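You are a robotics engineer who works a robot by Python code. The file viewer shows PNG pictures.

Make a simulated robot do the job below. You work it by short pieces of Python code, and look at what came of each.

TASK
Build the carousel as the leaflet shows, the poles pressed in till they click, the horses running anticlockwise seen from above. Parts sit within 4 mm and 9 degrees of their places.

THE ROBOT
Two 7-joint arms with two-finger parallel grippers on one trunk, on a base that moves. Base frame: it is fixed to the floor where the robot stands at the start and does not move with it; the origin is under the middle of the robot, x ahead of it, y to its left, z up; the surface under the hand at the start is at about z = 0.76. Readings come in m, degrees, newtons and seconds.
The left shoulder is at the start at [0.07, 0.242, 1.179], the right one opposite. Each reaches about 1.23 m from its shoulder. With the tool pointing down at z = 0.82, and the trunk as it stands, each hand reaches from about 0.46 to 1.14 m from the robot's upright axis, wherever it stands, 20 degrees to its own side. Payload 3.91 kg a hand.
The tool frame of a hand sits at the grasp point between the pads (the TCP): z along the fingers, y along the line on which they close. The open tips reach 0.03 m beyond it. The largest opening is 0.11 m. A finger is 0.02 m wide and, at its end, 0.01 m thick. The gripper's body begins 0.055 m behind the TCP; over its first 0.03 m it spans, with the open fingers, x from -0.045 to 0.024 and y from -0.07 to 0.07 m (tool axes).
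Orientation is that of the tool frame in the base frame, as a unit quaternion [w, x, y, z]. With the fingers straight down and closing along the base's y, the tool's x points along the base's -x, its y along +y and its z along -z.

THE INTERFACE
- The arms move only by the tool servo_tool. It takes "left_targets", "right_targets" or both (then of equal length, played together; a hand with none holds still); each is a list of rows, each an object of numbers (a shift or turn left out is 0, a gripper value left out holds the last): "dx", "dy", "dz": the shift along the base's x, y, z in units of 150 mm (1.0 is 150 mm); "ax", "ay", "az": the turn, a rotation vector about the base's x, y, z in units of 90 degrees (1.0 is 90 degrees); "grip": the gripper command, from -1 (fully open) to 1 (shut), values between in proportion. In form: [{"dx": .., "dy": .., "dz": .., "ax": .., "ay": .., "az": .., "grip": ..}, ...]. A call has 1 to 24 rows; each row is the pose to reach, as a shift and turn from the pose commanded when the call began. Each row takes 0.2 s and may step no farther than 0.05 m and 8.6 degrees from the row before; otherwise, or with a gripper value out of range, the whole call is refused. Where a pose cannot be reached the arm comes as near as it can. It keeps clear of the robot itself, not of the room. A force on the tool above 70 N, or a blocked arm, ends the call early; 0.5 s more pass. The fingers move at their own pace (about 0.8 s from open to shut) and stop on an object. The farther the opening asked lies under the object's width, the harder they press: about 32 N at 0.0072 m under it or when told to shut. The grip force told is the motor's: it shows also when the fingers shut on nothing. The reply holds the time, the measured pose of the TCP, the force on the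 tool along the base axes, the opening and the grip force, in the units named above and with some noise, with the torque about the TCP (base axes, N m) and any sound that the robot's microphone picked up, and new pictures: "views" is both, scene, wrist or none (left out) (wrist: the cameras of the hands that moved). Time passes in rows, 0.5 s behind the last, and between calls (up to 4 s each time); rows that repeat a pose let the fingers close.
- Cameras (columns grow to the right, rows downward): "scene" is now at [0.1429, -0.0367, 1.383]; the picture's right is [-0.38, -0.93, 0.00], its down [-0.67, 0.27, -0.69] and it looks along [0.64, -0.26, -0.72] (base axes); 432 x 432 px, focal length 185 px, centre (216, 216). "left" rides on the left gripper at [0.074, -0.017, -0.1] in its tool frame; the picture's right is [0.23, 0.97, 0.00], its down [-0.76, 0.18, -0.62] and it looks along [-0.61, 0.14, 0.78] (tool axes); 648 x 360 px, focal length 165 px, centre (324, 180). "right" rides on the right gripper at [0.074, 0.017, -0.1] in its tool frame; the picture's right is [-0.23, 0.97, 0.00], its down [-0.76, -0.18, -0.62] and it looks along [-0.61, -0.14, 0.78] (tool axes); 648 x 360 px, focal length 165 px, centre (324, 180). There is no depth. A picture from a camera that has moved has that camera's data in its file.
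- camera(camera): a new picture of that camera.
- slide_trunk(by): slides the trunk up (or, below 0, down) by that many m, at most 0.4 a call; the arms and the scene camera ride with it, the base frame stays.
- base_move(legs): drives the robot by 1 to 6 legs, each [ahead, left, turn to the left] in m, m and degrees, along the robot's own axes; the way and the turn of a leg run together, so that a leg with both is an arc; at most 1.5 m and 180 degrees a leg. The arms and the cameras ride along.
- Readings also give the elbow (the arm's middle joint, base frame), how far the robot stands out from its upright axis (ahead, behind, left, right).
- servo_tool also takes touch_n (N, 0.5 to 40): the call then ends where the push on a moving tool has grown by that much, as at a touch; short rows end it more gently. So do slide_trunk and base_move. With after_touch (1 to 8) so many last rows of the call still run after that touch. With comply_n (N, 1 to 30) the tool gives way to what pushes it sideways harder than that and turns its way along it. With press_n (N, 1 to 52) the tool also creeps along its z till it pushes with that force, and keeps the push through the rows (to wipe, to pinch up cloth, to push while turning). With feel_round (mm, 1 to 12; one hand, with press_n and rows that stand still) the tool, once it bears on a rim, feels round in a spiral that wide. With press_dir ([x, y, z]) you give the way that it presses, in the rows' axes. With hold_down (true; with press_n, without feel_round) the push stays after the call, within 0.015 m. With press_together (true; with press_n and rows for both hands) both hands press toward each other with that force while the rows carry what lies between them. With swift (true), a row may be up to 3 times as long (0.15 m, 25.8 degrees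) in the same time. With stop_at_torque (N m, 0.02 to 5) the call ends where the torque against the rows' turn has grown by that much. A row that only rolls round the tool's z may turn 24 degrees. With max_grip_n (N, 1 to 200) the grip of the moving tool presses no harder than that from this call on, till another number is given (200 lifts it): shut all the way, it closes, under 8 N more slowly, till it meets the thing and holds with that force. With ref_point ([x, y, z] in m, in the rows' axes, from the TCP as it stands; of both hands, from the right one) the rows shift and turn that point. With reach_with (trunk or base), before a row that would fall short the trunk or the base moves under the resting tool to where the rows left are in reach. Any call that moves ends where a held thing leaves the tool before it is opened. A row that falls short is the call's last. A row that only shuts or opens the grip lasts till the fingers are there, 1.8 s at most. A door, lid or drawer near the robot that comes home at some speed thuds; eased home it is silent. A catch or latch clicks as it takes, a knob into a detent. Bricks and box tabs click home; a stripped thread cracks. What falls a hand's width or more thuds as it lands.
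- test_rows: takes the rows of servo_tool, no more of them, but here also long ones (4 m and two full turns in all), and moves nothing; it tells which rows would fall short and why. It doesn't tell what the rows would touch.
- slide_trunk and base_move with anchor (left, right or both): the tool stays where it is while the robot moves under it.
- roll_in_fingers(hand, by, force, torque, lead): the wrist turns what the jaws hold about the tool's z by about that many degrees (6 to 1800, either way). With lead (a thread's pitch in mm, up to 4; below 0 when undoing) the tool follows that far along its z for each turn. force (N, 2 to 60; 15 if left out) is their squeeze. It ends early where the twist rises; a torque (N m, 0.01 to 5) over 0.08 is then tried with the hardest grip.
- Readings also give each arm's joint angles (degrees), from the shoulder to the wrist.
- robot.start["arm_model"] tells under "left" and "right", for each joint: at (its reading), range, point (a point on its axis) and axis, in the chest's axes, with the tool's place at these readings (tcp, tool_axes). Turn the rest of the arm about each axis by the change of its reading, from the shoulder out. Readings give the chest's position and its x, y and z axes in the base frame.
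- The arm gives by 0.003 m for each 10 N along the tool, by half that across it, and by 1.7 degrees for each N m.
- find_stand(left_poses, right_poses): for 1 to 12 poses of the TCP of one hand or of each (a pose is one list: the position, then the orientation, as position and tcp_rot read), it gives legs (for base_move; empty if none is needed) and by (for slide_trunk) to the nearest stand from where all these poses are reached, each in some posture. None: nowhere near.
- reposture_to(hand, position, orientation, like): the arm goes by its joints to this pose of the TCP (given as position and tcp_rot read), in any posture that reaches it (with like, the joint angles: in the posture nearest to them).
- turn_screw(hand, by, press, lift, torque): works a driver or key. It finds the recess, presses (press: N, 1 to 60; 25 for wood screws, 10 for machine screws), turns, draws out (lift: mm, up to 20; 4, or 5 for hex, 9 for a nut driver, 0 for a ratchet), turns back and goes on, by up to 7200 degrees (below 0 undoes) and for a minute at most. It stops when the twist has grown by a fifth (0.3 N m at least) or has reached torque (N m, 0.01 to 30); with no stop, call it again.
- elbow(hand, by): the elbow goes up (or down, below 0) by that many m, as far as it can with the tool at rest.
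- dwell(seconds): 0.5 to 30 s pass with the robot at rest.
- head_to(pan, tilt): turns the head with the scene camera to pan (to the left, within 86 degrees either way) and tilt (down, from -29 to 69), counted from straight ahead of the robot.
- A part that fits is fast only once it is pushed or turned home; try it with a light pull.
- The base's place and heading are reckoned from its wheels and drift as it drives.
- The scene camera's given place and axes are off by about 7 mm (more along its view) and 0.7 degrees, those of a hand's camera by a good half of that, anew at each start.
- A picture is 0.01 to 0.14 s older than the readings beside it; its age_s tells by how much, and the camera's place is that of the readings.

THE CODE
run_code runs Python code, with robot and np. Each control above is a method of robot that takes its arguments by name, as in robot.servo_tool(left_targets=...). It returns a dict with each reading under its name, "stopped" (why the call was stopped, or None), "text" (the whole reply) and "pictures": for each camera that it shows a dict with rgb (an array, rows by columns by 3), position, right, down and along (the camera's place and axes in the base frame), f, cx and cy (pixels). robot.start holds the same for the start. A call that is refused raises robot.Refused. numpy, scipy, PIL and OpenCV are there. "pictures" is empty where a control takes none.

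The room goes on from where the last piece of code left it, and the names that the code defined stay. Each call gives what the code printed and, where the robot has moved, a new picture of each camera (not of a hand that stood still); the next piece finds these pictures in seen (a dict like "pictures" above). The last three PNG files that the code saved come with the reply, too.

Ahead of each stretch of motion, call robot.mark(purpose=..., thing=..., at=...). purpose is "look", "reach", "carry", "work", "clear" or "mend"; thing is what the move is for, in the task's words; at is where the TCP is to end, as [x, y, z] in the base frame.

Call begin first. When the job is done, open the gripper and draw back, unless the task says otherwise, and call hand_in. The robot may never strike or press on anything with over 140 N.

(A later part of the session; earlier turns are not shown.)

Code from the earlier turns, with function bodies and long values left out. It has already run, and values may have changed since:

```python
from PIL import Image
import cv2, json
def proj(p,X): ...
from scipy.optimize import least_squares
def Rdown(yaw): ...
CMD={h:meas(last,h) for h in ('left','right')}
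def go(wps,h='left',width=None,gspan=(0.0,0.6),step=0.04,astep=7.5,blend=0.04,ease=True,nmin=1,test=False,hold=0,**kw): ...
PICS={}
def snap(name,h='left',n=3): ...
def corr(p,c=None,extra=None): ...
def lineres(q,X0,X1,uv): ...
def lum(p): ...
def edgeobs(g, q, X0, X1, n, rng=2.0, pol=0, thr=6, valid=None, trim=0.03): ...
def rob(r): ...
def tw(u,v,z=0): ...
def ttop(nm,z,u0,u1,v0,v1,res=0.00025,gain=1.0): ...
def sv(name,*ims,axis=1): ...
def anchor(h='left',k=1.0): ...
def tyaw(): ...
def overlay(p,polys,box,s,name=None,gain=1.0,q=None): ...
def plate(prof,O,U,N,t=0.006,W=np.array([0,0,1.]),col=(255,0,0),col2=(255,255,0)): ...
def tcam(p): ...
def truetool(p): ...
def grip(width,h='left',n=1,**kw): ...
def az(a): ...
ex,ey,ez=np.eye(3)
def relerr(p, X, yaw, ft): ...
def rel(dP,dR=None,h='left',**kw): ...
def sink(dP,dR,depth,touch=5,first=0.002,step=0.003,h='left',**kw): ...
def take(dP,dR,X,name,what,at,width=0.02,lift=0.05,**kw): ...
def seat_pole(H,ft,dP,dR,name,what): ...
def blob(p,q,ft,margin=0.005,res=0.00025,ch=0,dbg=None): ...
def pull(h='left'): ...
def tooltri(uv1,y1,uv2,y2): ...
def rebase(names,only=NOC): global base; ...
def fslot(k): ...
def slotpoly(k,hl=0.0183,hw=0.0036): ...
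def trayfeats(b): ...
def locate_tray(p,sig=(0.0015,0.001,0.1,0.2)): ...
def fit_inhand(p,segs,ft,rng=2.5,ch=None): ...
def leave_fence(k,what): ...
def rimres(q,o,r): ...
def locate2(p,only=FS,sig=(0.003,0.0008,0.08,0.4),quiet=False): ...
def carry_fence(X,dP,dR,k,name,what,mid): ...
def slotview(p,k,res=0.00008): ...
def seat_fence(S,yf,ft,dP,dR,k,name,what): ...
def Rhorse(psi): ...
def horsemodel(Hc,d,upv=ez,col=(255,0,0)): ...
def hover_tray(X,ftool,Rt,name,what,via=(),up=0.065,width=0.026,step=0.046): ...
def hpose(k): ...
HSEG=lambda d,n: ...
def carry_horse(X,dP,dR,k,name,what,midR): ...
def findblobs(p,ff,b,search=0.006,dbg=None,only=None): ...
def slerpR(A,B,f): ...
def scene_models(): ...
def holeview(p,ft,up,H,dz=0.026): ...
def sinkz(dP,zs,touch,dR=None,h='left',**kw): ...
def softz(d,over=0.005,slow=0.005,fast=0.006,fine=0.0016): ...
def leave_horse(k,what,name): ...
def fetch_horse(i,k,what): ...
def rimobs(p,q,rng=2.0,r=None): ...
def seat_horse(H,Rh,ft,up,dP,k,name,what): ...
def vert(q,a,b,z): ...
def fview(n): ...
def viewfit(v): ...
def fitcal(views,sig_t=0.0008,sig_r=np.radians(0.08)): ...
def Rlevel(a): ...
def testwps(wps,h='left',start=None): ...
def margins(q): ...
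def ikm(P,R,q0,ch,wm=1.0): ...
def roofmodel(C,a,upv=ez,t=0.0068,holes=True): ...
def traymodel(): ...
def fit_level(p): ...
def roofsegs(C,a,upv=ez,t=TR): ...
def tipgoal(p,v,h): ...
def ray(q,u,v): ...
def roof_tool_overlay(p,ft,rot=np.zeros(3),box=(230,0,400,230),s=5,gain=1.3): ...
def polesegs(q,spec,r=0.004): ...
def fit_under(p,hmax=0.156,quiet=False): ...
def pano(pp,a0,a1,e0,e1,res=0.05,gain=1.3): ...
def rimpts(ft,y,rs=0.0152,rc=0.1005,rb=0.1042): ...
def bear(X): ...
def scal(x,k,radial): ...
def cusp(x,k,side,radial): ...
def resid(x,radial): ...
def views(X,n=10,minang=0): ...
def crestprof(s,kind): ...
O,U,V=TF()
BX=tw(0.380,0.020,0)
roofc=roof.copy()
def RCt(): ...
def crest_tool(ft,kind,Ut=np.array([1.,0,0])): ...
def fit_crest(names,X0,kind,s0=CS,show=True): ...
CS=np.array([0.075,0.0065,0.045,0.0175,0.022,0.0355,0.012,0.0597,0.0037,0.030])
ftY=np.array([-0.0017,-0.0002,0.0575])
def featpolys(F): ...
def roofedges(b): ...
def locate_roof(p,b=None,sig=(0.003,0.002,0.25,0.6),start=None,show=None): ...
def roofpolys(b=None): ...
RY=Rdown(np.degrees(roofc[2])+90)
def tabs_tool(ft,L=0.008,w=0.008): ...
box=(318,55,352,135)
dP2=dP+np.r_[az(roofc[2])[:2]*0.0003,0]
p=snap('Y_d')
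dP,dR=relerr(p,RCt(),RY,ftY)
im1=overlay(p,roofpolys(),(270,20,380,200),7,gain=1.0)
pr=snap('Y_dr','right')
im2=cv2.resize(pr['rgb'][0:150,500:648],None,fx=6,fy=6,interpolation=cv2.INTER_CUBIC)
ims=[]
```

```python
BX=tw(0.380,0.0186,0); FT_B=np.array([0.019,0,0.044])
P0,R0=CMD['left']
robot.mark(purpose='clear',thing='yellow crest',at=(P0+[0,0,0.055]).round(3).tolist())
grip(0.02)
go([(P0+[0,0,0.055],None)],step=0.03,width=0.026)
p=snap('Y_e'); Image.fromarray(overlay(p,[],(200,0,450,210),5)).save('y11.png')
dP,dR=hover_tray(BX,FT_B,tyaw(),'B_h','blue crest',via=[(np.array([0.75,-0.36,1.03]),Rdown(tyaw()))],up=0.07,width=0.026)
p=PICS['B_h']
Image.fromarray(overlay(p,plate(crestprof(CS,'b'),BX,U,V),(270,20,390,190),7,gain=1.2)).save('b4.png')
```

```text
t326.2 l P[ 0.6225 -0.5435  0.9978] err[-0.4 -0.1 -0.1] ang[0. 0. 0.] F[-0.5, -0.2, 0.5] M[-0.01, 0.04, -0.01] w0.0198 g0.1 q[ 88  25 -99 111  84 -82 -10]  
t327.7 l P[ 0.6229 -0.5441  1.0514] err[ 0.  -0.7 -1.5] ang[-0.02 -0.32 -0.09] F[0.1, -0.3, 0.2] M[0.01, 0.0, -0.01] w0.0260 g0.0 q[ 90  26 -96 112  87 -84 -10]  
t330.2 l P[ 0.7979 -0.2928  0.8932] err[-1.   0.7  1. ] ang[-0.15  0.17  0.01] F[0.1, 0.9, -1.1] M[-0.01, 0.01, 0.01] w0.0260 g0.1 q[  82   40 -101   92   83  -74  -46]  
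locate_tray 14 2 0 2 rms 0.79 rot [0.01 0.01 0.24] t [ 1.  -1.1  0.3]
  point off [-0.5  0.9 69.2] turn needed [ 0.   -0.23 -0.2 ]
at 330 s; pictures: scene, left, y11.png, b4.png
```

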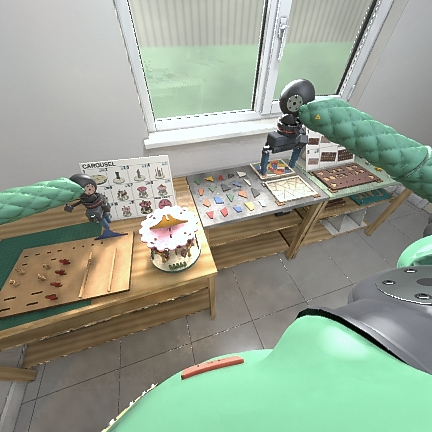

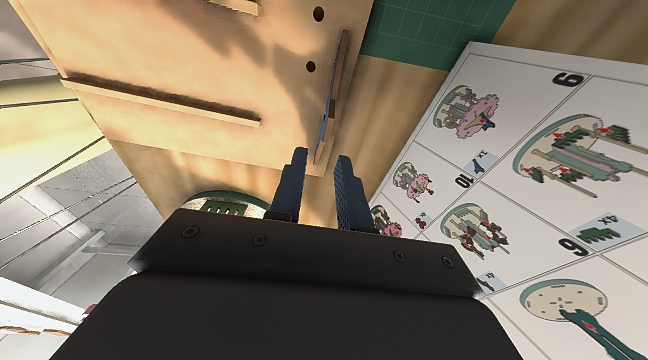

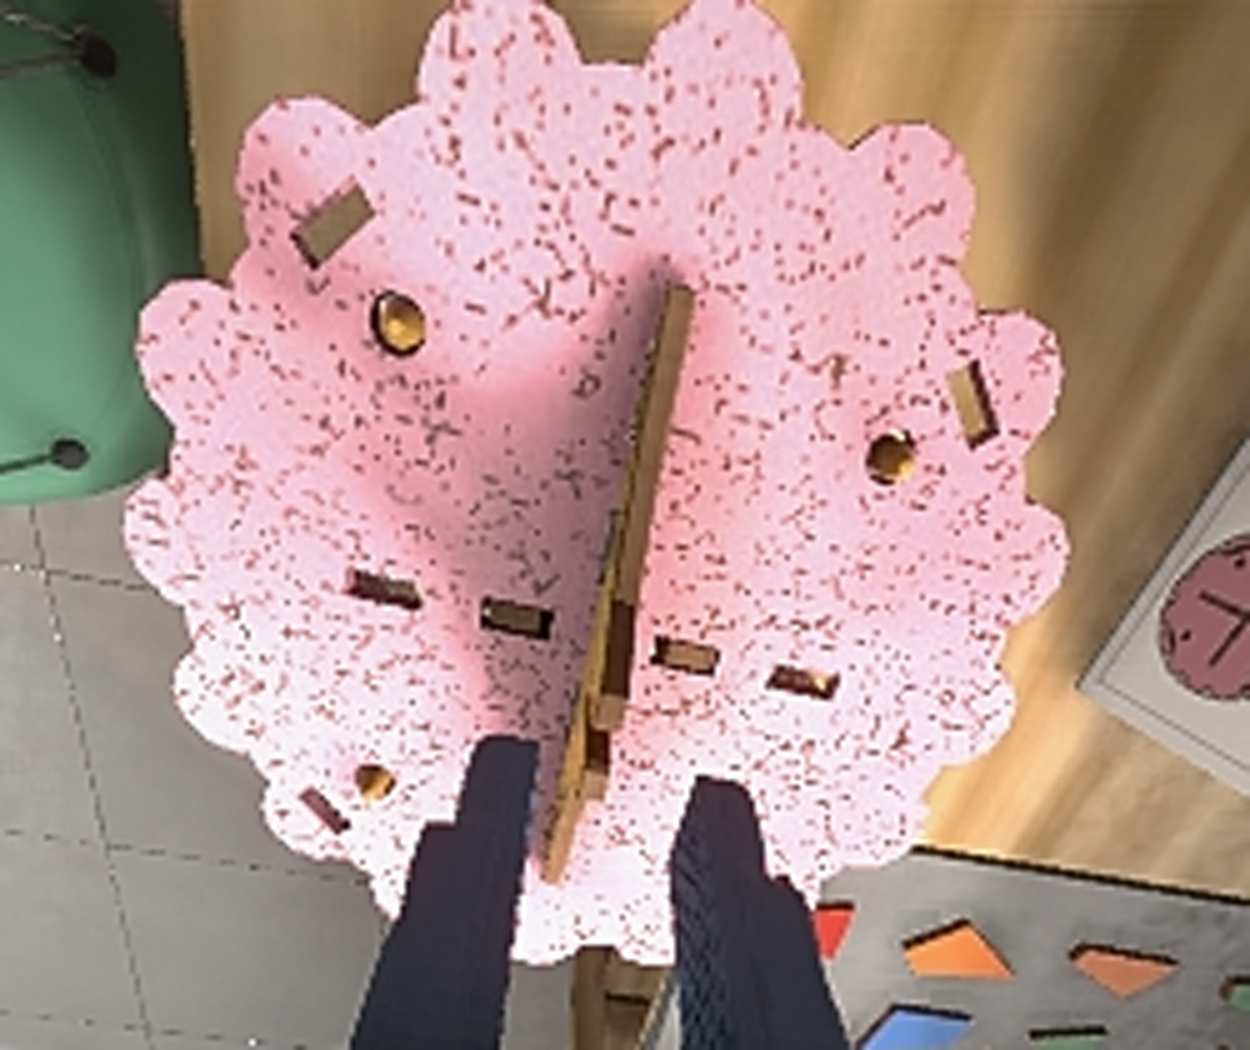

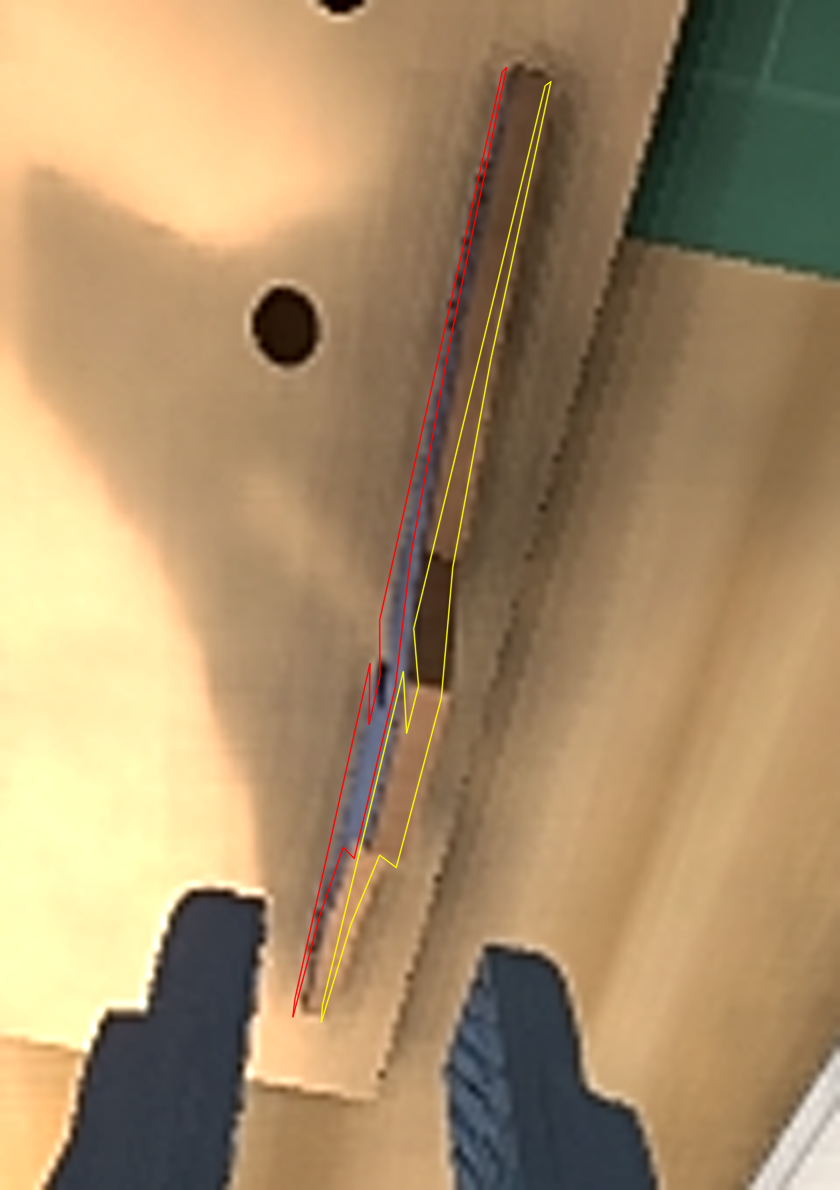

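```python
BX=tw(0.3791,0.0177,0)
dP,dR=relerr(p,BX,tyaw(),FT_B)
ftB,upB=take(dP,dR,BX,'B_g','blue crest',RCt()+[0.019,0,0.044],width=0.018)
rel([0,0,0.035],step=0.015)
p=snap('B_l')
ftB0=ftB.copy(); ftB[1]=-0.0003
im1=overlay(PICS['B_g'],plate(crestprof(CS,'b'),BX,U,V),(280,10,380,210),6,gain=1.3)
im2=overlay(p,crest_tool(ftB,'b'),(280,10,380,210),6,gain=1.3,q=tcam(p)); im3=overlay(p,[],(280,10,380,210),6,gain=1.3)
sv('b5.png',im1,im2,im3)
```

```text
point off [-1.6  0.1 69.2] turn needed [ 0.   -0.23 -0.2 ]
t331.7 l P[ 0.8003 -0.2936  0.8228] err[ 0.1  0.  -0.1] ang[-0.16  0.24  0.05] F[0.2, -0.5, -0.5] M[0.01, -0.01, 0.02] w0.0174 g0.0 q[  78   38 -102   88   80  -70  -47]  
t332.7 l P[ 0.8001 -0.2931  0.8224] err[-0.1  0.5 -0.5] ang[-0.19 -0.08  0.29] F[-2.9, 2.0, 1.1] M[0.06, 0.19, 0.02] w0.0052 g31.7 q[  78   38 -102   88   80  -70  -47]  
locate_tray 7 1 0 1 rms 1.02 rot [0.03 0.03 0.12] t [-0.2  0.7  1.3]
seated foot in tool [ 0.0187 -0.0008  0.0443] U [-1.     -0.001   0.0036] up [-0.0036  0.0047 -1.    ]
t334.0 l P[ 0.8019 -0.2935  0.8582] err[1.7 0.1 0.3] ang[-0.37 -0.23  0.13] F[0.7, 0.7, -0.6] M[-0.01, 0.01, -0.01] w0.0052 g32.0 q[  80   39 -102   90   81  -71  -46]
at 334 s; pictures: scene, left, b5.png
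```

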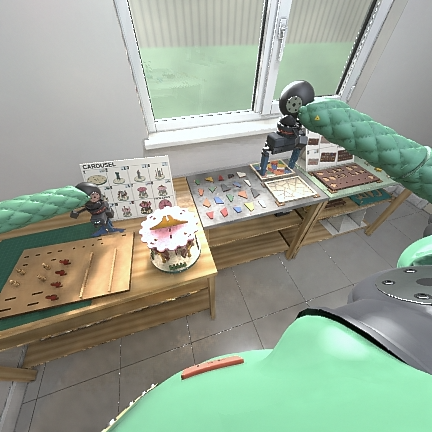

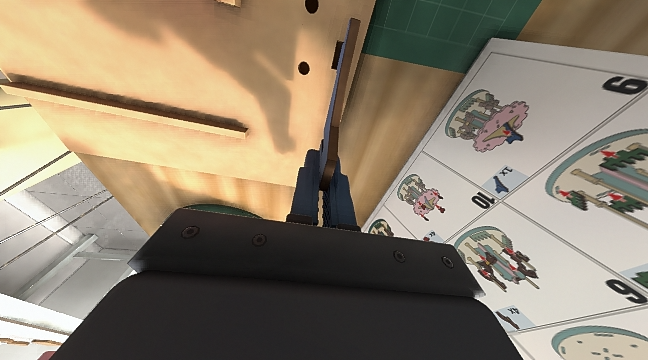

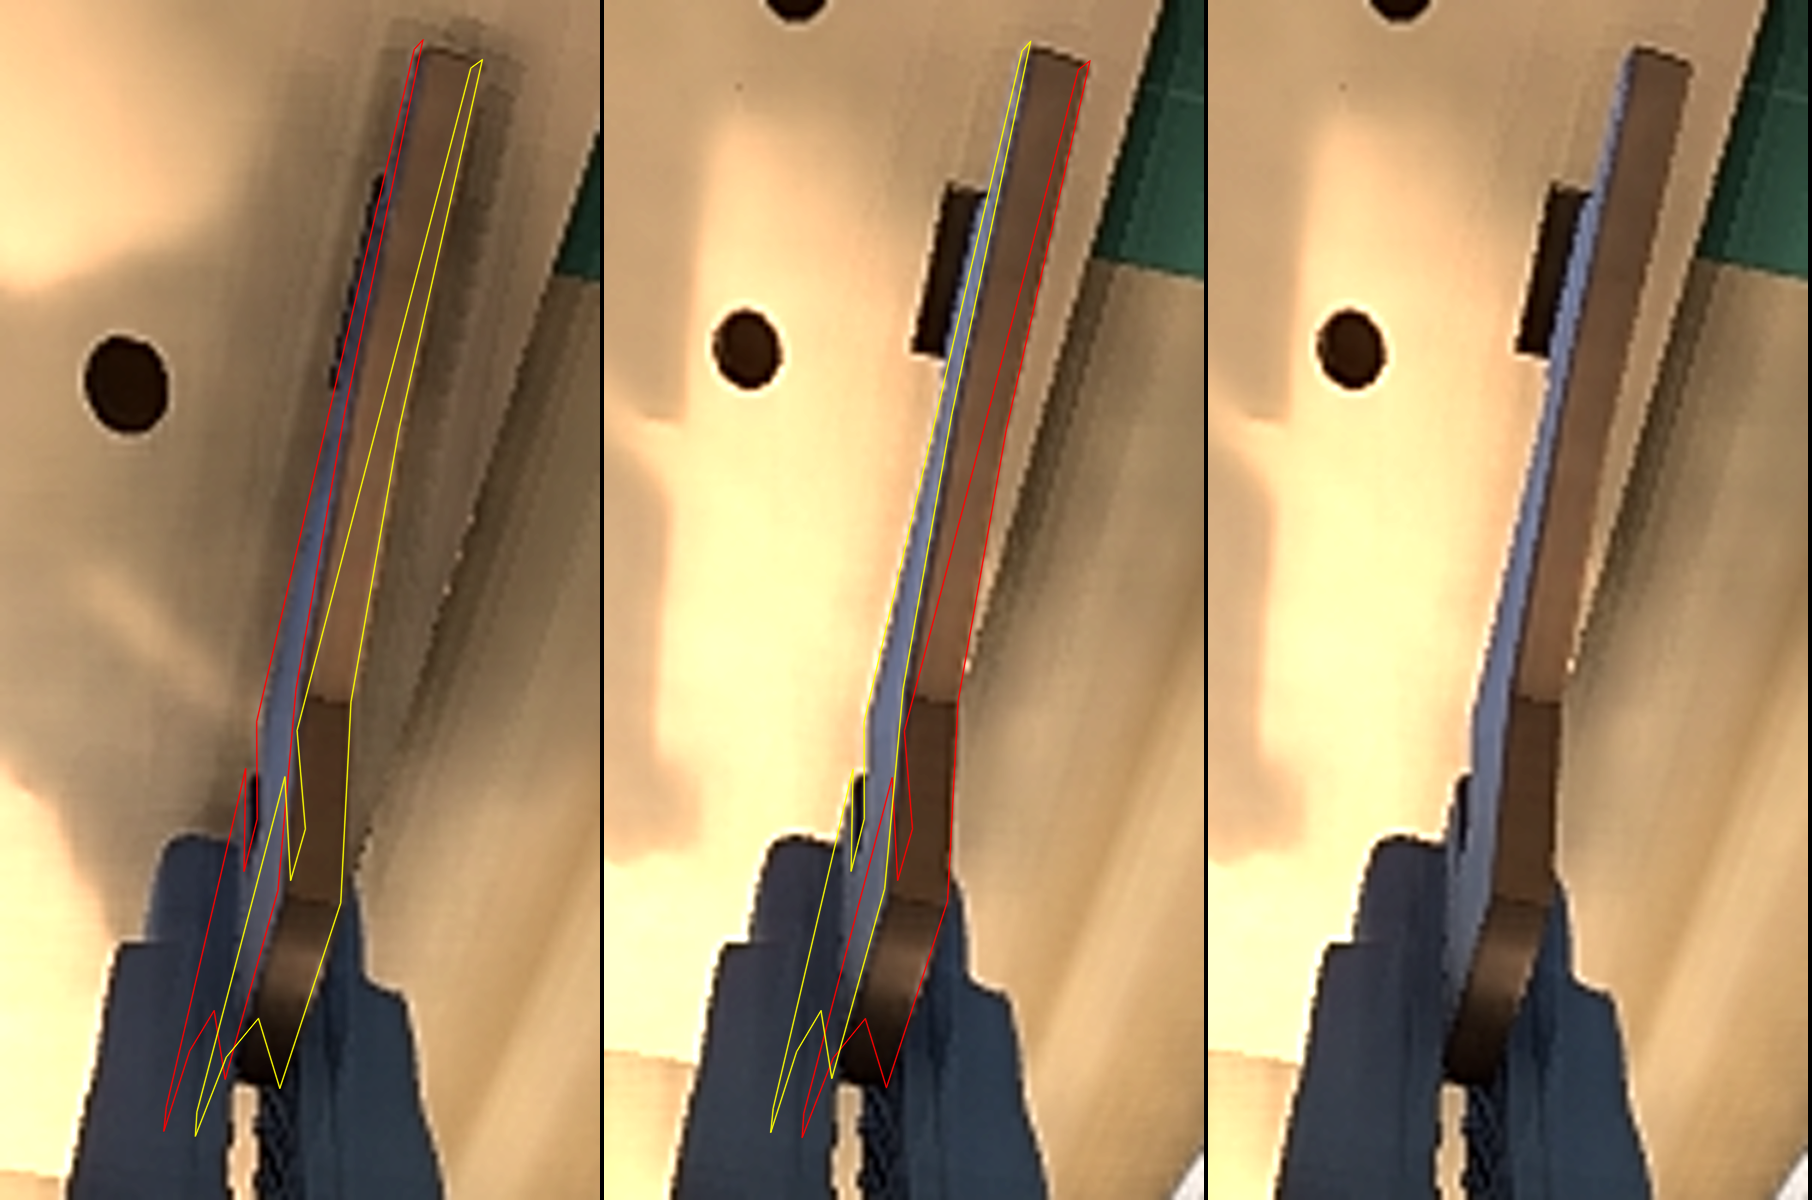

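```python
ftB=np.array([0.0184,-0.0003,0.0443])
RBl=Rdown(np.degrees(roofc[2]))
H=RCt()-RBl@ftB+[0,0,0.074]
robot.mark(purpose='carry',thing='blue crest',at=(RCt()-RBl@ftB).round(3).tolist())
anchor(k=0.5); R0=CMD['left'][1]
wps=[(np.array([0.785,-0.305,0.98]),slerpR(R0,RBl,0.2)),(np.array([0.70,-0.40,1.075]),slerpR(R0,RBl,0.7)),(H+[0.01,0.03,0.012],RBl),(H,RBl)]
t=go(wps,test=True); assert t.startswith('every'),t
go(wps,step=0.04,blend=0.05,hold=1)
p=snap('B_a'); locate_roof(p)
dP,dR=relerr(p,RCt(),RBl,ftB)
def yellow_model(X=None): return plate(crestprof(CS,'y'),RCt() if X is None else X,az(roofc[2]+np.pi/2),az(roofc[2]),col=(0,0,255),col2=(0,255,255))
im1=overlay(p,roofpolys()+yellow_model(),(220,0,430,210),6,gain=1.0)
Image.fromarray(im1).save('b6.png')
```

```text
t337.5 l P[ 0.6046 -0.5409  1.0566] err[-0.4  1.   0.1] ang[ 0.13  0.22 -0.06] F[0.1, 0.2, 0.6] M[-0.01, -0.02, 0.03] w0.0052 g32.1 q[ 92  26 -97 115  88 -83 -98]  
locate_roof n 85 rms 0.8 rot [-0.03 -0.37  0.1 ] t [-0.4  0.5 -0.4] size [ 0.12 -0.28  0.13 -0.22 -0.02]
  point off [-1.5  2.2 73.1] turn needed [-0.05  0.21 -0.05]
at 338 s; pictures: scene, left, b6.png
```

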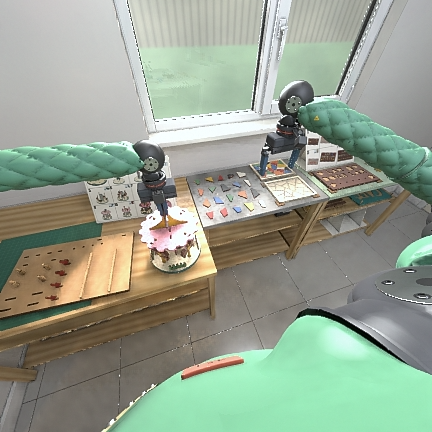

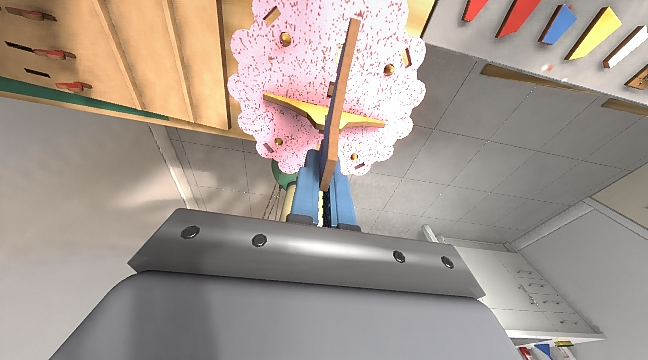

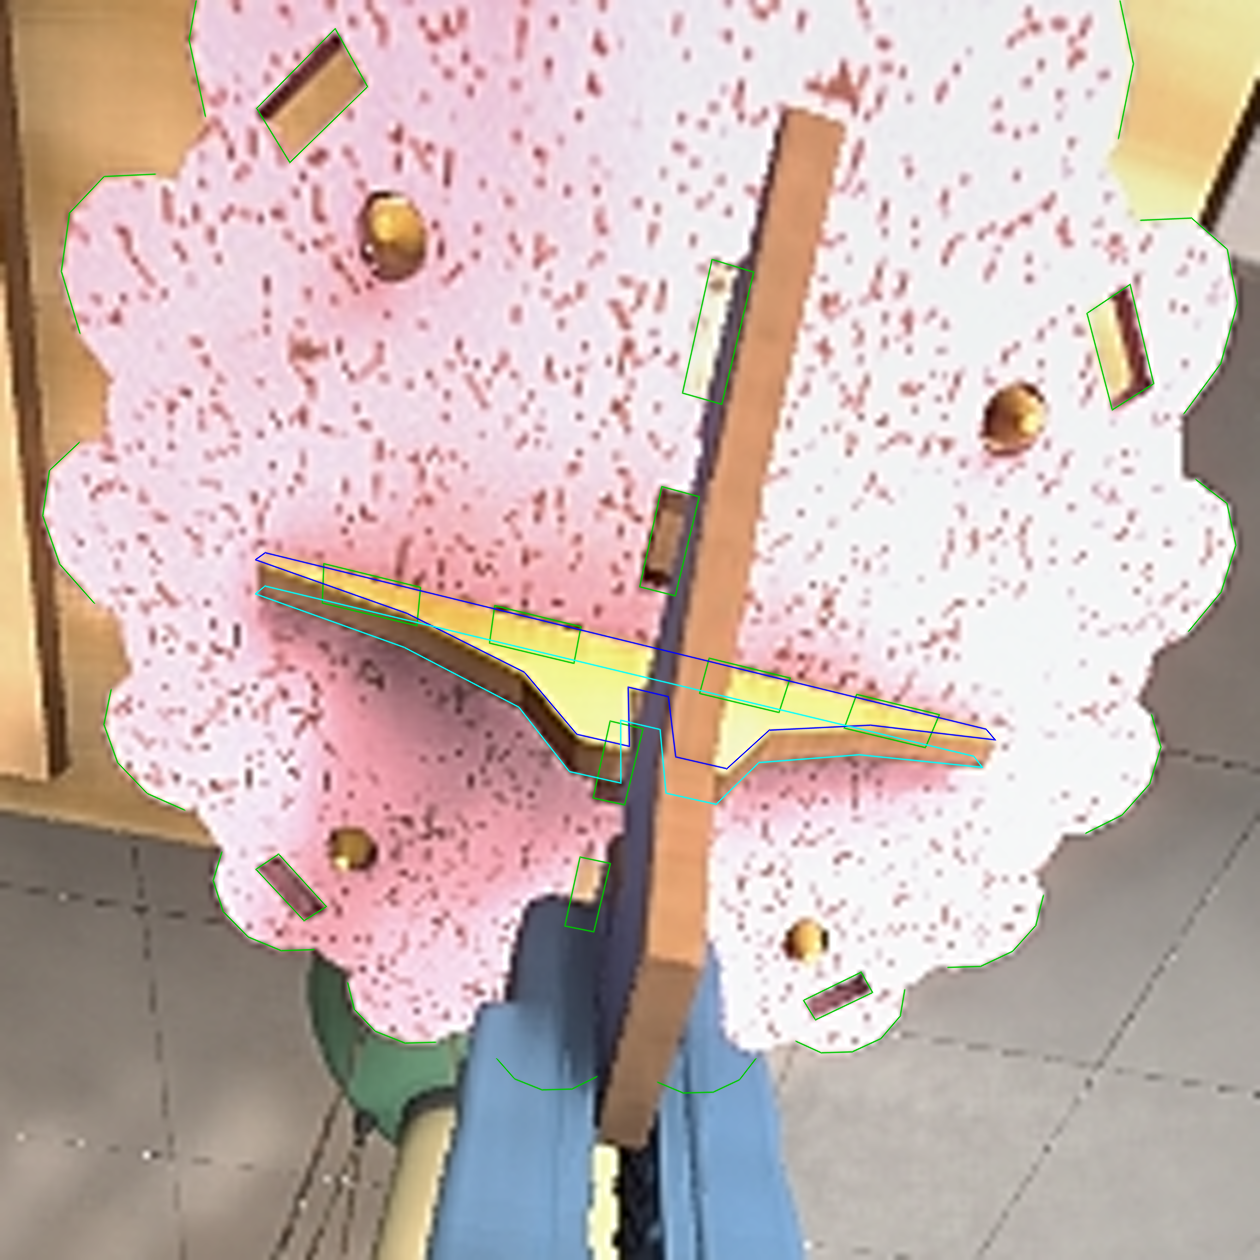

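```python
def fit_yellow(p):
    q=corr(p); g=lum(p); Uy=az(roofc[2]+np.pi/2); Ny=az(roofc[2]); pf=crestprof(CS,'y'); x=np.zeros(4)
    def W(x,side): return RCt()+Uy*x[0]+Ny*x[1]+pf[:,:1]*Uy+pf[:,1:]*ez+Ny*(0.003*side+pf[:,1:]/0.06*x[2])+pf[:,1:]/0.06*x[3]*ez
    n=len(pf); segs=[(i,s_) for i in (1,2,3,4,5) for s_ in (1,-1)]+[(n-2-i,s_) for i in (1,2,3,4,5) for s_ in (1,-1)]
    for rng in (1.6,1.0):
        obs=[]
        for i,s_ in segs:
            w=W(x,s_); L=np.linalg.norm(w[i+1]-w[i])
            o=edgeobs(g,q,w[i],w[i+1],max(1,int(L/0.008)),rng,0,8,trim=0.15,valid=lambda c:not(324<c[0]<343))
            if len(o): obs.append((i,s_,o))
        def f(x):
            R=[]
            for i,s_,o in obs:
                w=W(x,s_); a,b=w[i],w[i+1]; R.append(lineres(q,a+(b-a)*o[:,:1],a+(b-a)*o[:,1:2],o[:,2:4]))
            return np.r_[rob(np.concatenate(R)/0.25),x/[0.001,0.0005,0.001,0.0005]]
        x=least_squares(f,x,x_scale=0.001).x
    print('yellow: along, across, lean, dh',(x*1000).round(2),'n',sum(len(o[2]) for o in obs),'rms',np.sqrt((f(x)**2).mean()).round(2)); return x
xy=fit_yellow(p)
box=(255,85,395,145)
sv('b7.png',overlay(p,yellow_model(RCt()+az(roofc[2]+np.pi/2)*xy[0]+az(roofc[2])*xy[1]),box,11),overlay(p,[],box,11),axis=0)
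```

```text
yellow: along, across, lean, dh [-0.52 -0.58 -0.11 -0.02] n 36 rms 0.85
at 338 s; pictures: b7.png
```

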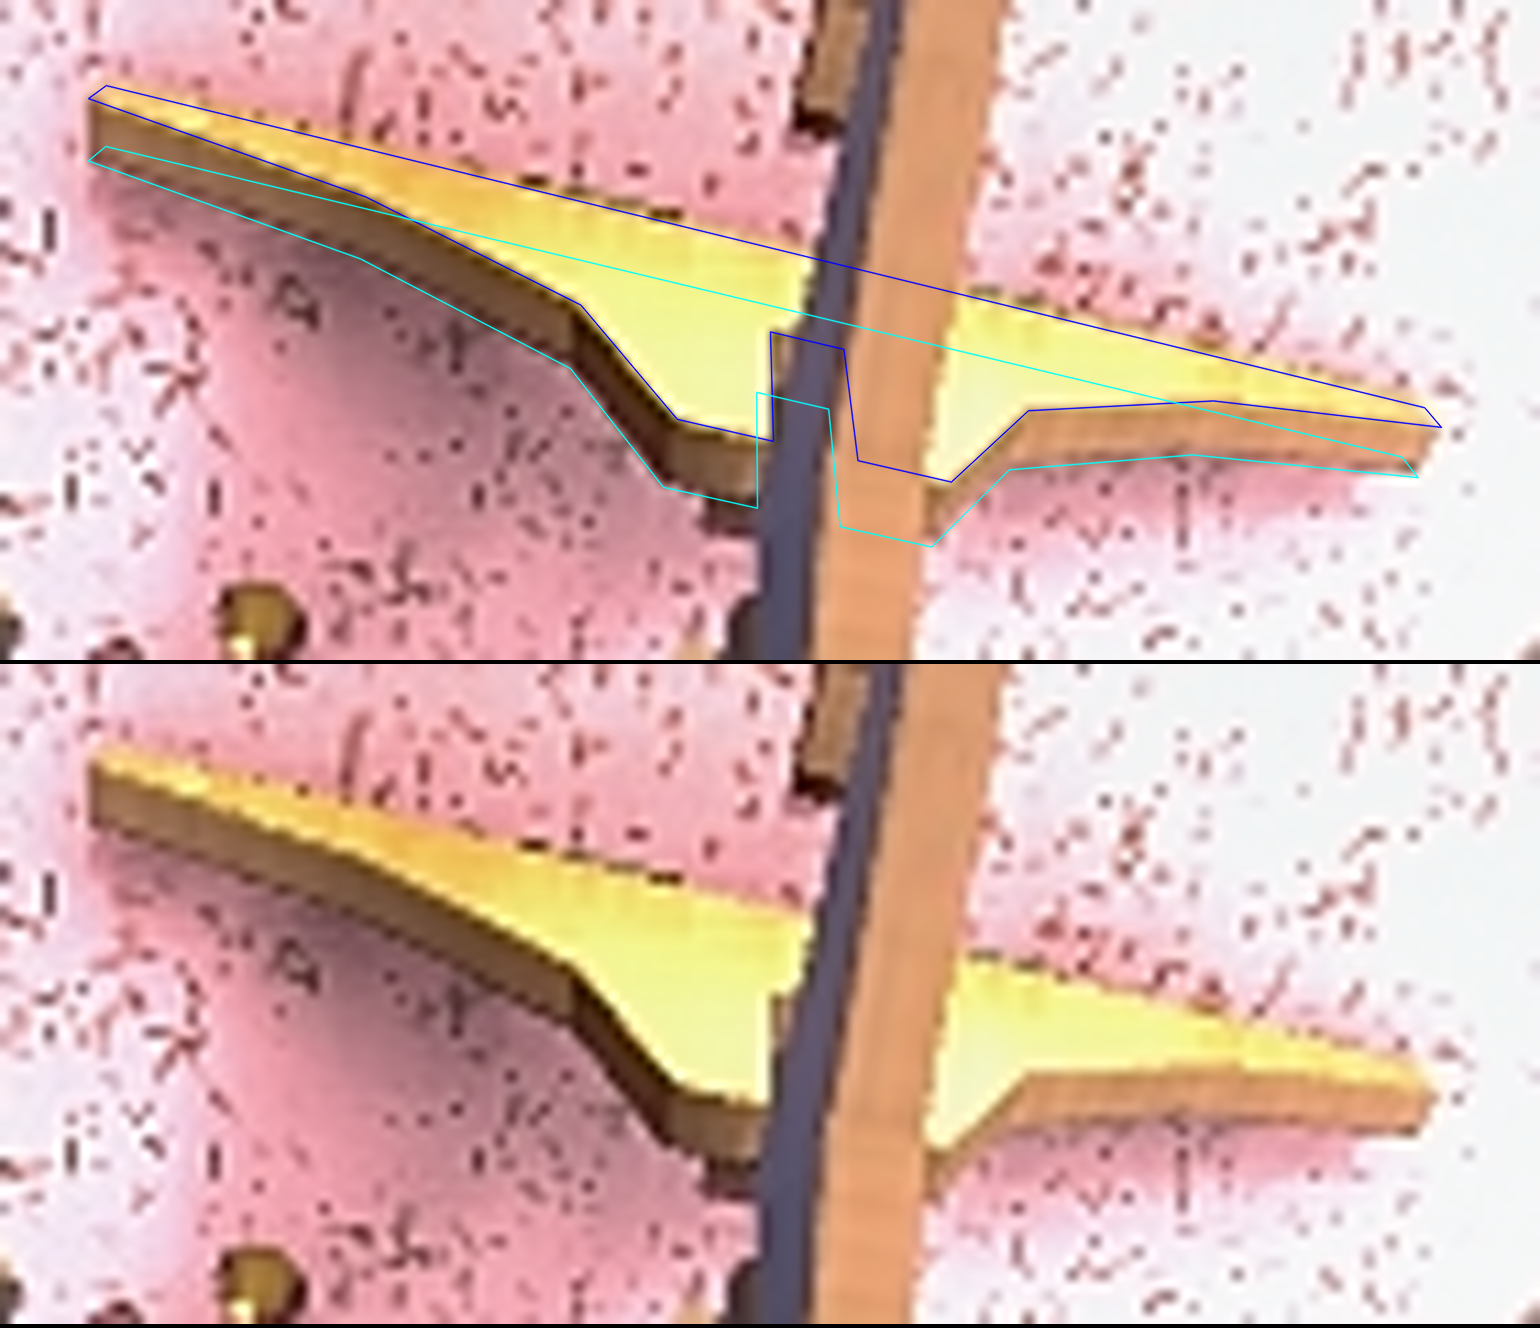

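```python
XB=RCt()+az(roofc[2]+np.pi/2)*(-0.0003)+az(roofc[2])*(-0.0005)
dP,dR=relerr(p,XB,RBl,ftB)
sink(dP,dR,-dP[2]-0.035,touch=5,first=0.004,step=0.005)
p=snap('B_b'); locate_roof(p); xy=fit_yellow(p)
dP,dR=relerr(p,XB,RBl,ftB)
box=(270,60,380,190)
Pm,Rm=truetool(p)
sv('b8.png',overlay(p,yellow_model(XB)+plate(crestprof(CS,'b'),Pm+Rm@ftB,Rm[:,0],Rm[:,1],W=-Rm[:,2]),box,8),overlay(p,[],box,8))
```

```text
point off [-0.9  2.5 73.1] turn needed [-0.05  0.21 -0.05]
t339.7 l P[ 0.6054 -0.5437  1.0181] err[-0.7  0.6 -0.3] ang[ 0.18  0.01 -0.01] F[-1.2, 0.0, -0.1] M[0.0, 0.0, -0.03] w0.0052 g32.0 q[ 89  25 -99 114  85 -82 -98]  
locate_roof n 79 rms 0.82 rot [ 0.08 -0.2   0.15] t [ 1.2  0.1 -0.2] size [-0.06 -0.31  0.   -0.33 -0.14]
yellow: along, across, lean, dh [-0.5  -0.58  1.23 -0.38] n 38 rms 0.64
  point off [ 0.9 -0.8 35.4] turn needed [-0.21  0.06 -0.04]
at 340 s; pictures: scene, left, b8.png
```

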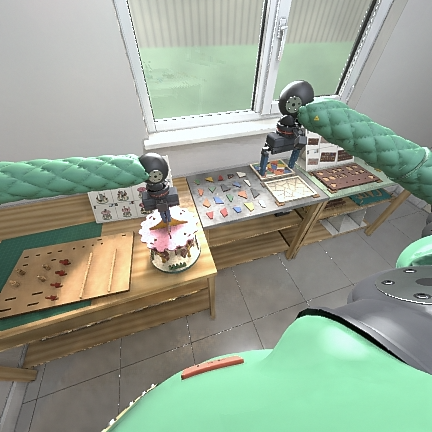

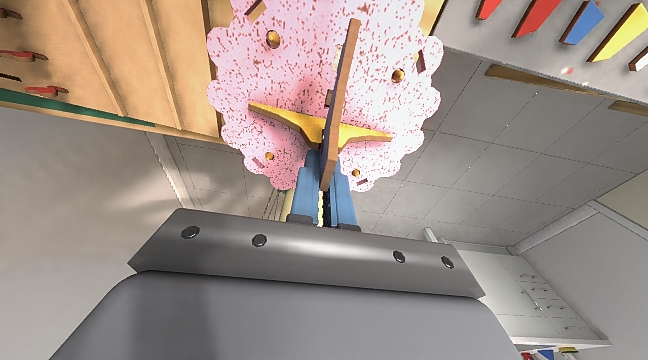

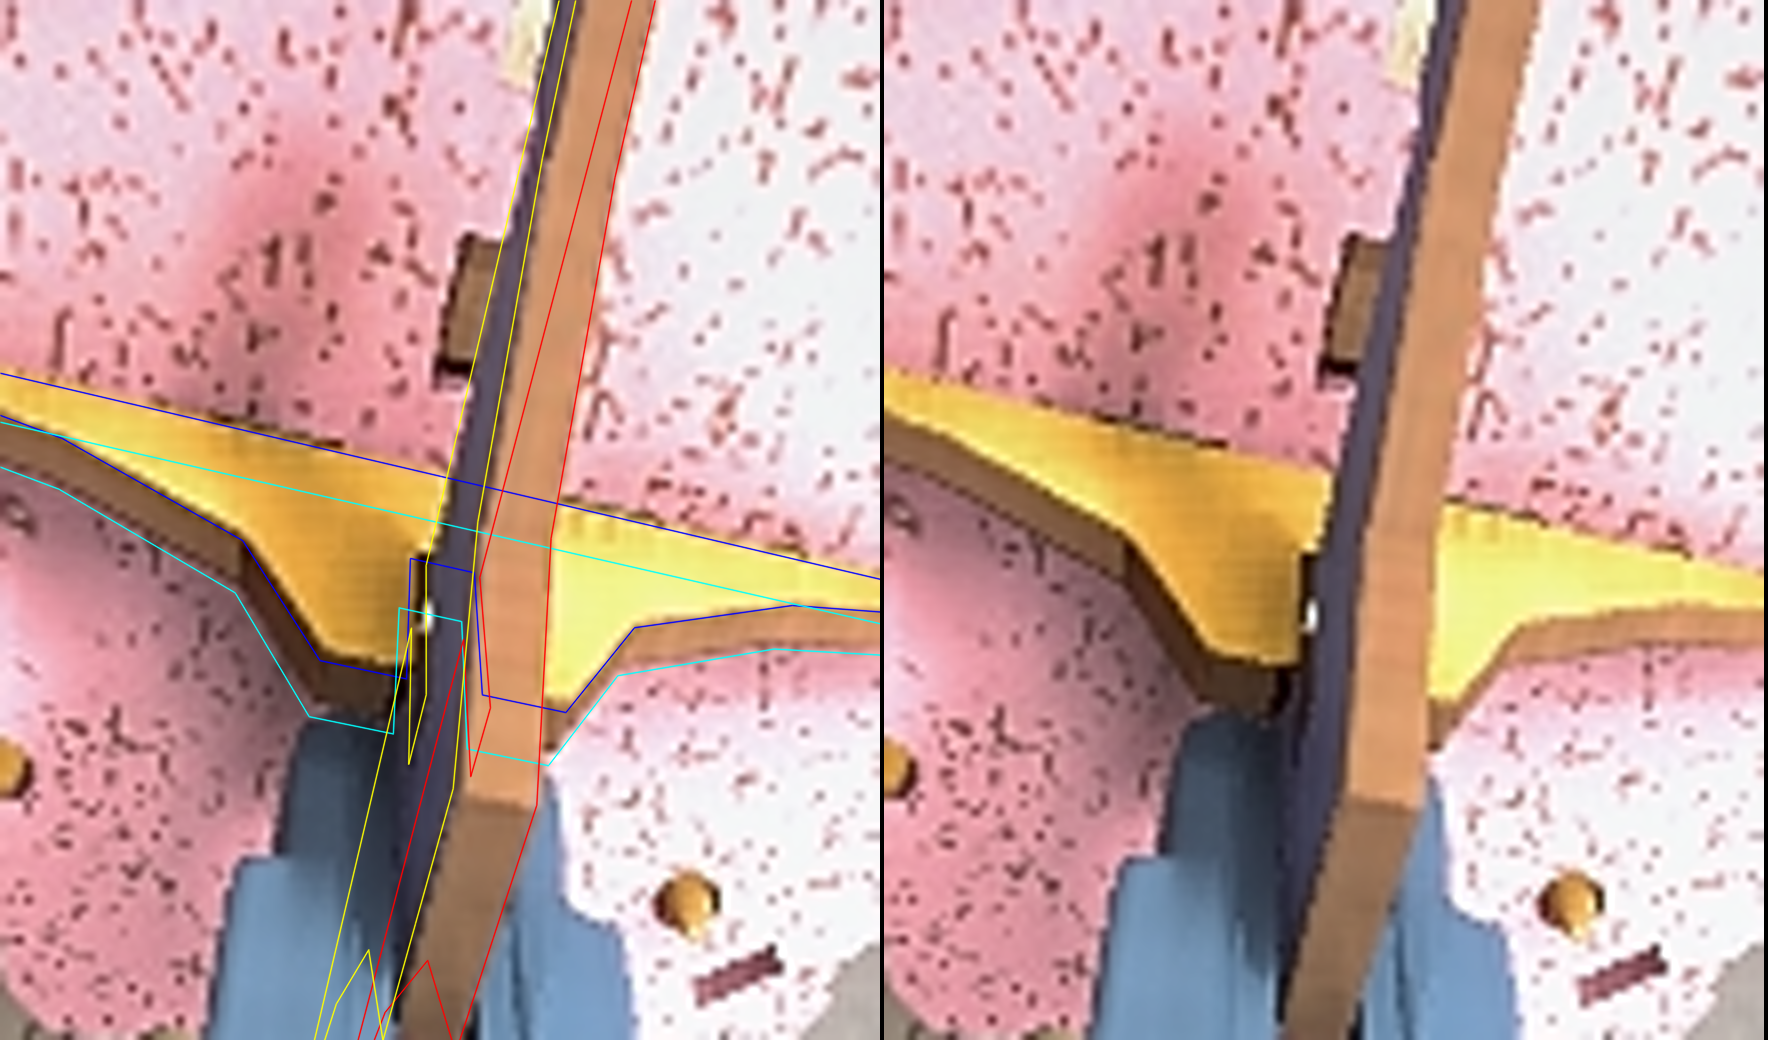

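```python
sink(dP*[0.9,1.1,1],dR,-dP[2]+0.003,touch=6,first=0.001,step=0.004)
p=snap('B_c'); locate_roof(p)
dP,dR=relerr(p,RCt(),RBl,ftB)
box=(270,10,390,190)
Pm,Rm=truetool(p)
pr=snap('B_cr','right'); im2=cv2.resize(pr['rgb'][0:150,520:648],None,fx=6,fy=6,interpolation=cv2.INTER_CUBIC)
sv('b9.png',overlay(p,roofpolys(),box,6),im2)
```

```text
t342.1 l P[ 0.6057 -0.5433  0.9917] err[0. 0. 0.] ang[0. 0. 0.] F[-0.2, 0.7, 2.1] M[-0.02, -0.04, -0.01] w0.0052 g31.8 q[  87   25 -100  113   83  -80  -99] | STOP: stopped in row 10 (left hand): the force on the tool changed by as much as was asked; the commanded pose now lies on the row's lin 
locate_roof n 69 rms 0.83 rot [-0.15 -0.36  0.06] t [0.3 3.1 1.2] size [ 0.08 -0.32  0.    0.   -0.07]
  point off [-0.8 -0.2  8.4] turn needed [ 0.49  0.01 -0.03]
at 342 s; pictures: scene, left, b9.png
```

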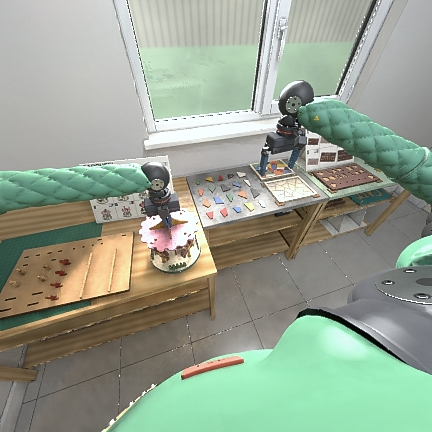

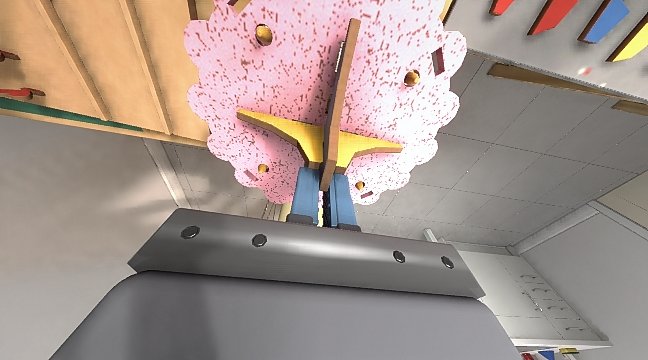

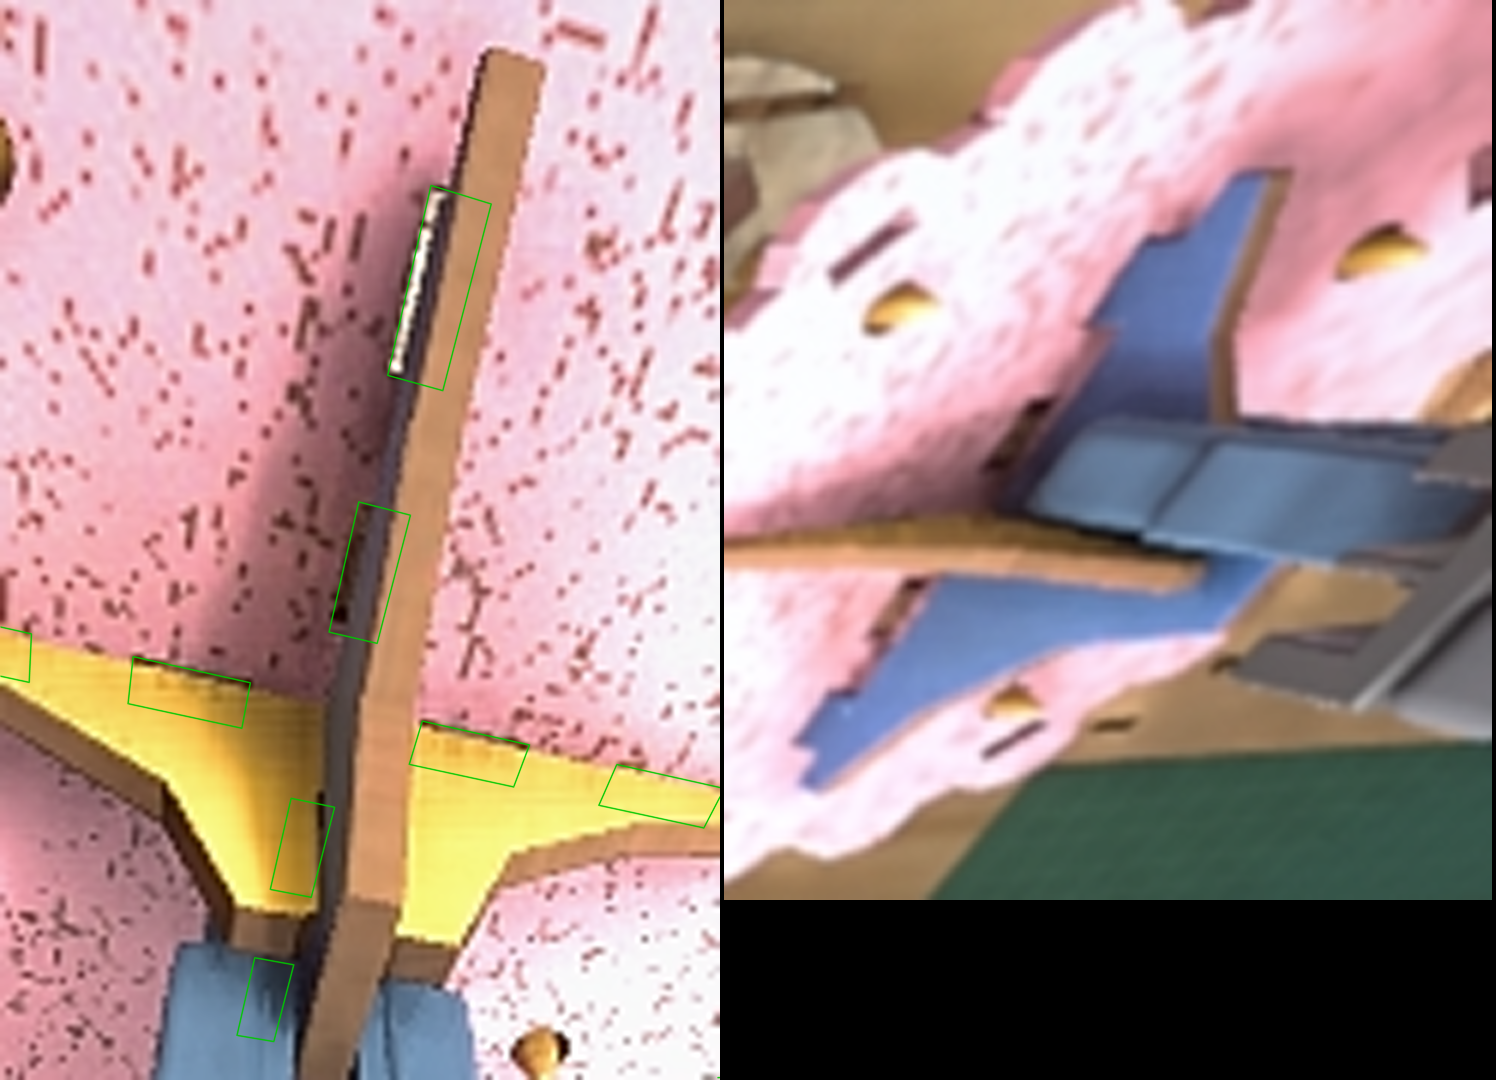

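```python
box=(325,32,360,85)
ims=[overlay(p,[],box,16),overlay(p,roofpolys(),box,16),overlay(p,tabs_tool(ftB,L=0.0085)+crest_tool(ftB,'b'),box,16,q=tcam(p))]
sv('b10.png',*ims)
Pm,Rm=truetool(p)
for s_ in (1,-1):
    X=Pm+Rm@(ftB+[s_*0.0547,0,0.0085])-RCt(); print('tab',s_,'along',round(X@az(roofc[2])*1000-s_*54.7,2),'across',round(X@az(roofc[2]+np.pi/2)*1000,2),'h',round(X[2]*1000,2))
```

```text
tab 1 along -0.78 across -0.35 h -0.09
tab -1 along -0.78 across -0.41 h -0.21
at 342 s; pictures: b10.png
```

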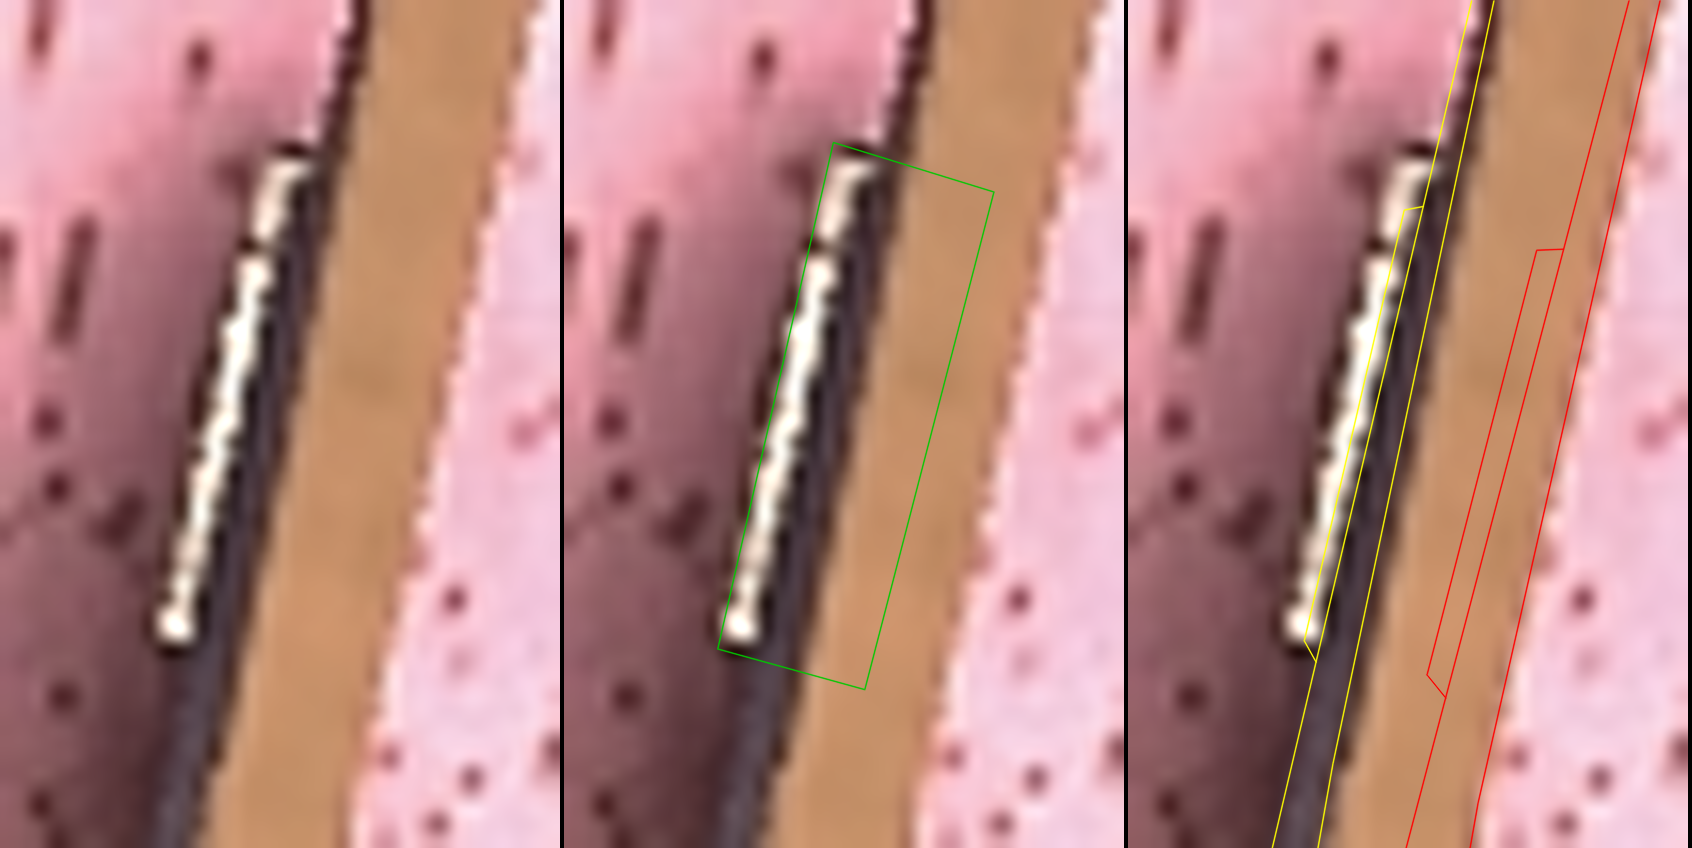

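```python
dP2=dP+np.r_[az(roofc[2]+np.pi/2)[:2]*0.0009,0]
sink(dP2,dR,-dP[2]+0.004,touch=6,first=-0.001,step=0.002)
p=snap('B_d'); locate_roof(p)
dP,dR=relerr(p,RCt(),RBl,ftB)
box=(270,10,390,190)
pr=snap('B_dr','right'); im2=cv2.resize(pr['rgb'][0:150,520:648],None,fx=6,fy=6,interpolation=cv2.INTER_CUBIC)
sv('b9.png',overlay(p,roofpolys(),box,6),im2)
```

```text
t343.5 l P[ 0.6047 -0.5419  0.9898] err[0. 0. 0.] ang[0. 0. 0.] F[-0.3, 0.6, 0.1] M[0.03, 0.07, 0.04] w0.0052 g31.9 q[  87   25 -100  113   83  -81  -99] | STOP: stopped in row 5 (left hand): the force on the tool changed by as much as was asked; the commanded pose now lies on the row's line 
locate_roof n 69 rms 0.87 rot [-0.01 -0.3   0.12] t [1.  1.4 0.2] size [ 0.1  -0.32  0.    0.   -0.08]
  point off [0.5 0.5 7.6] turn needed [-0.26 -0.04 -0.04]
at 344 s; pictures: scene, b9.png
```

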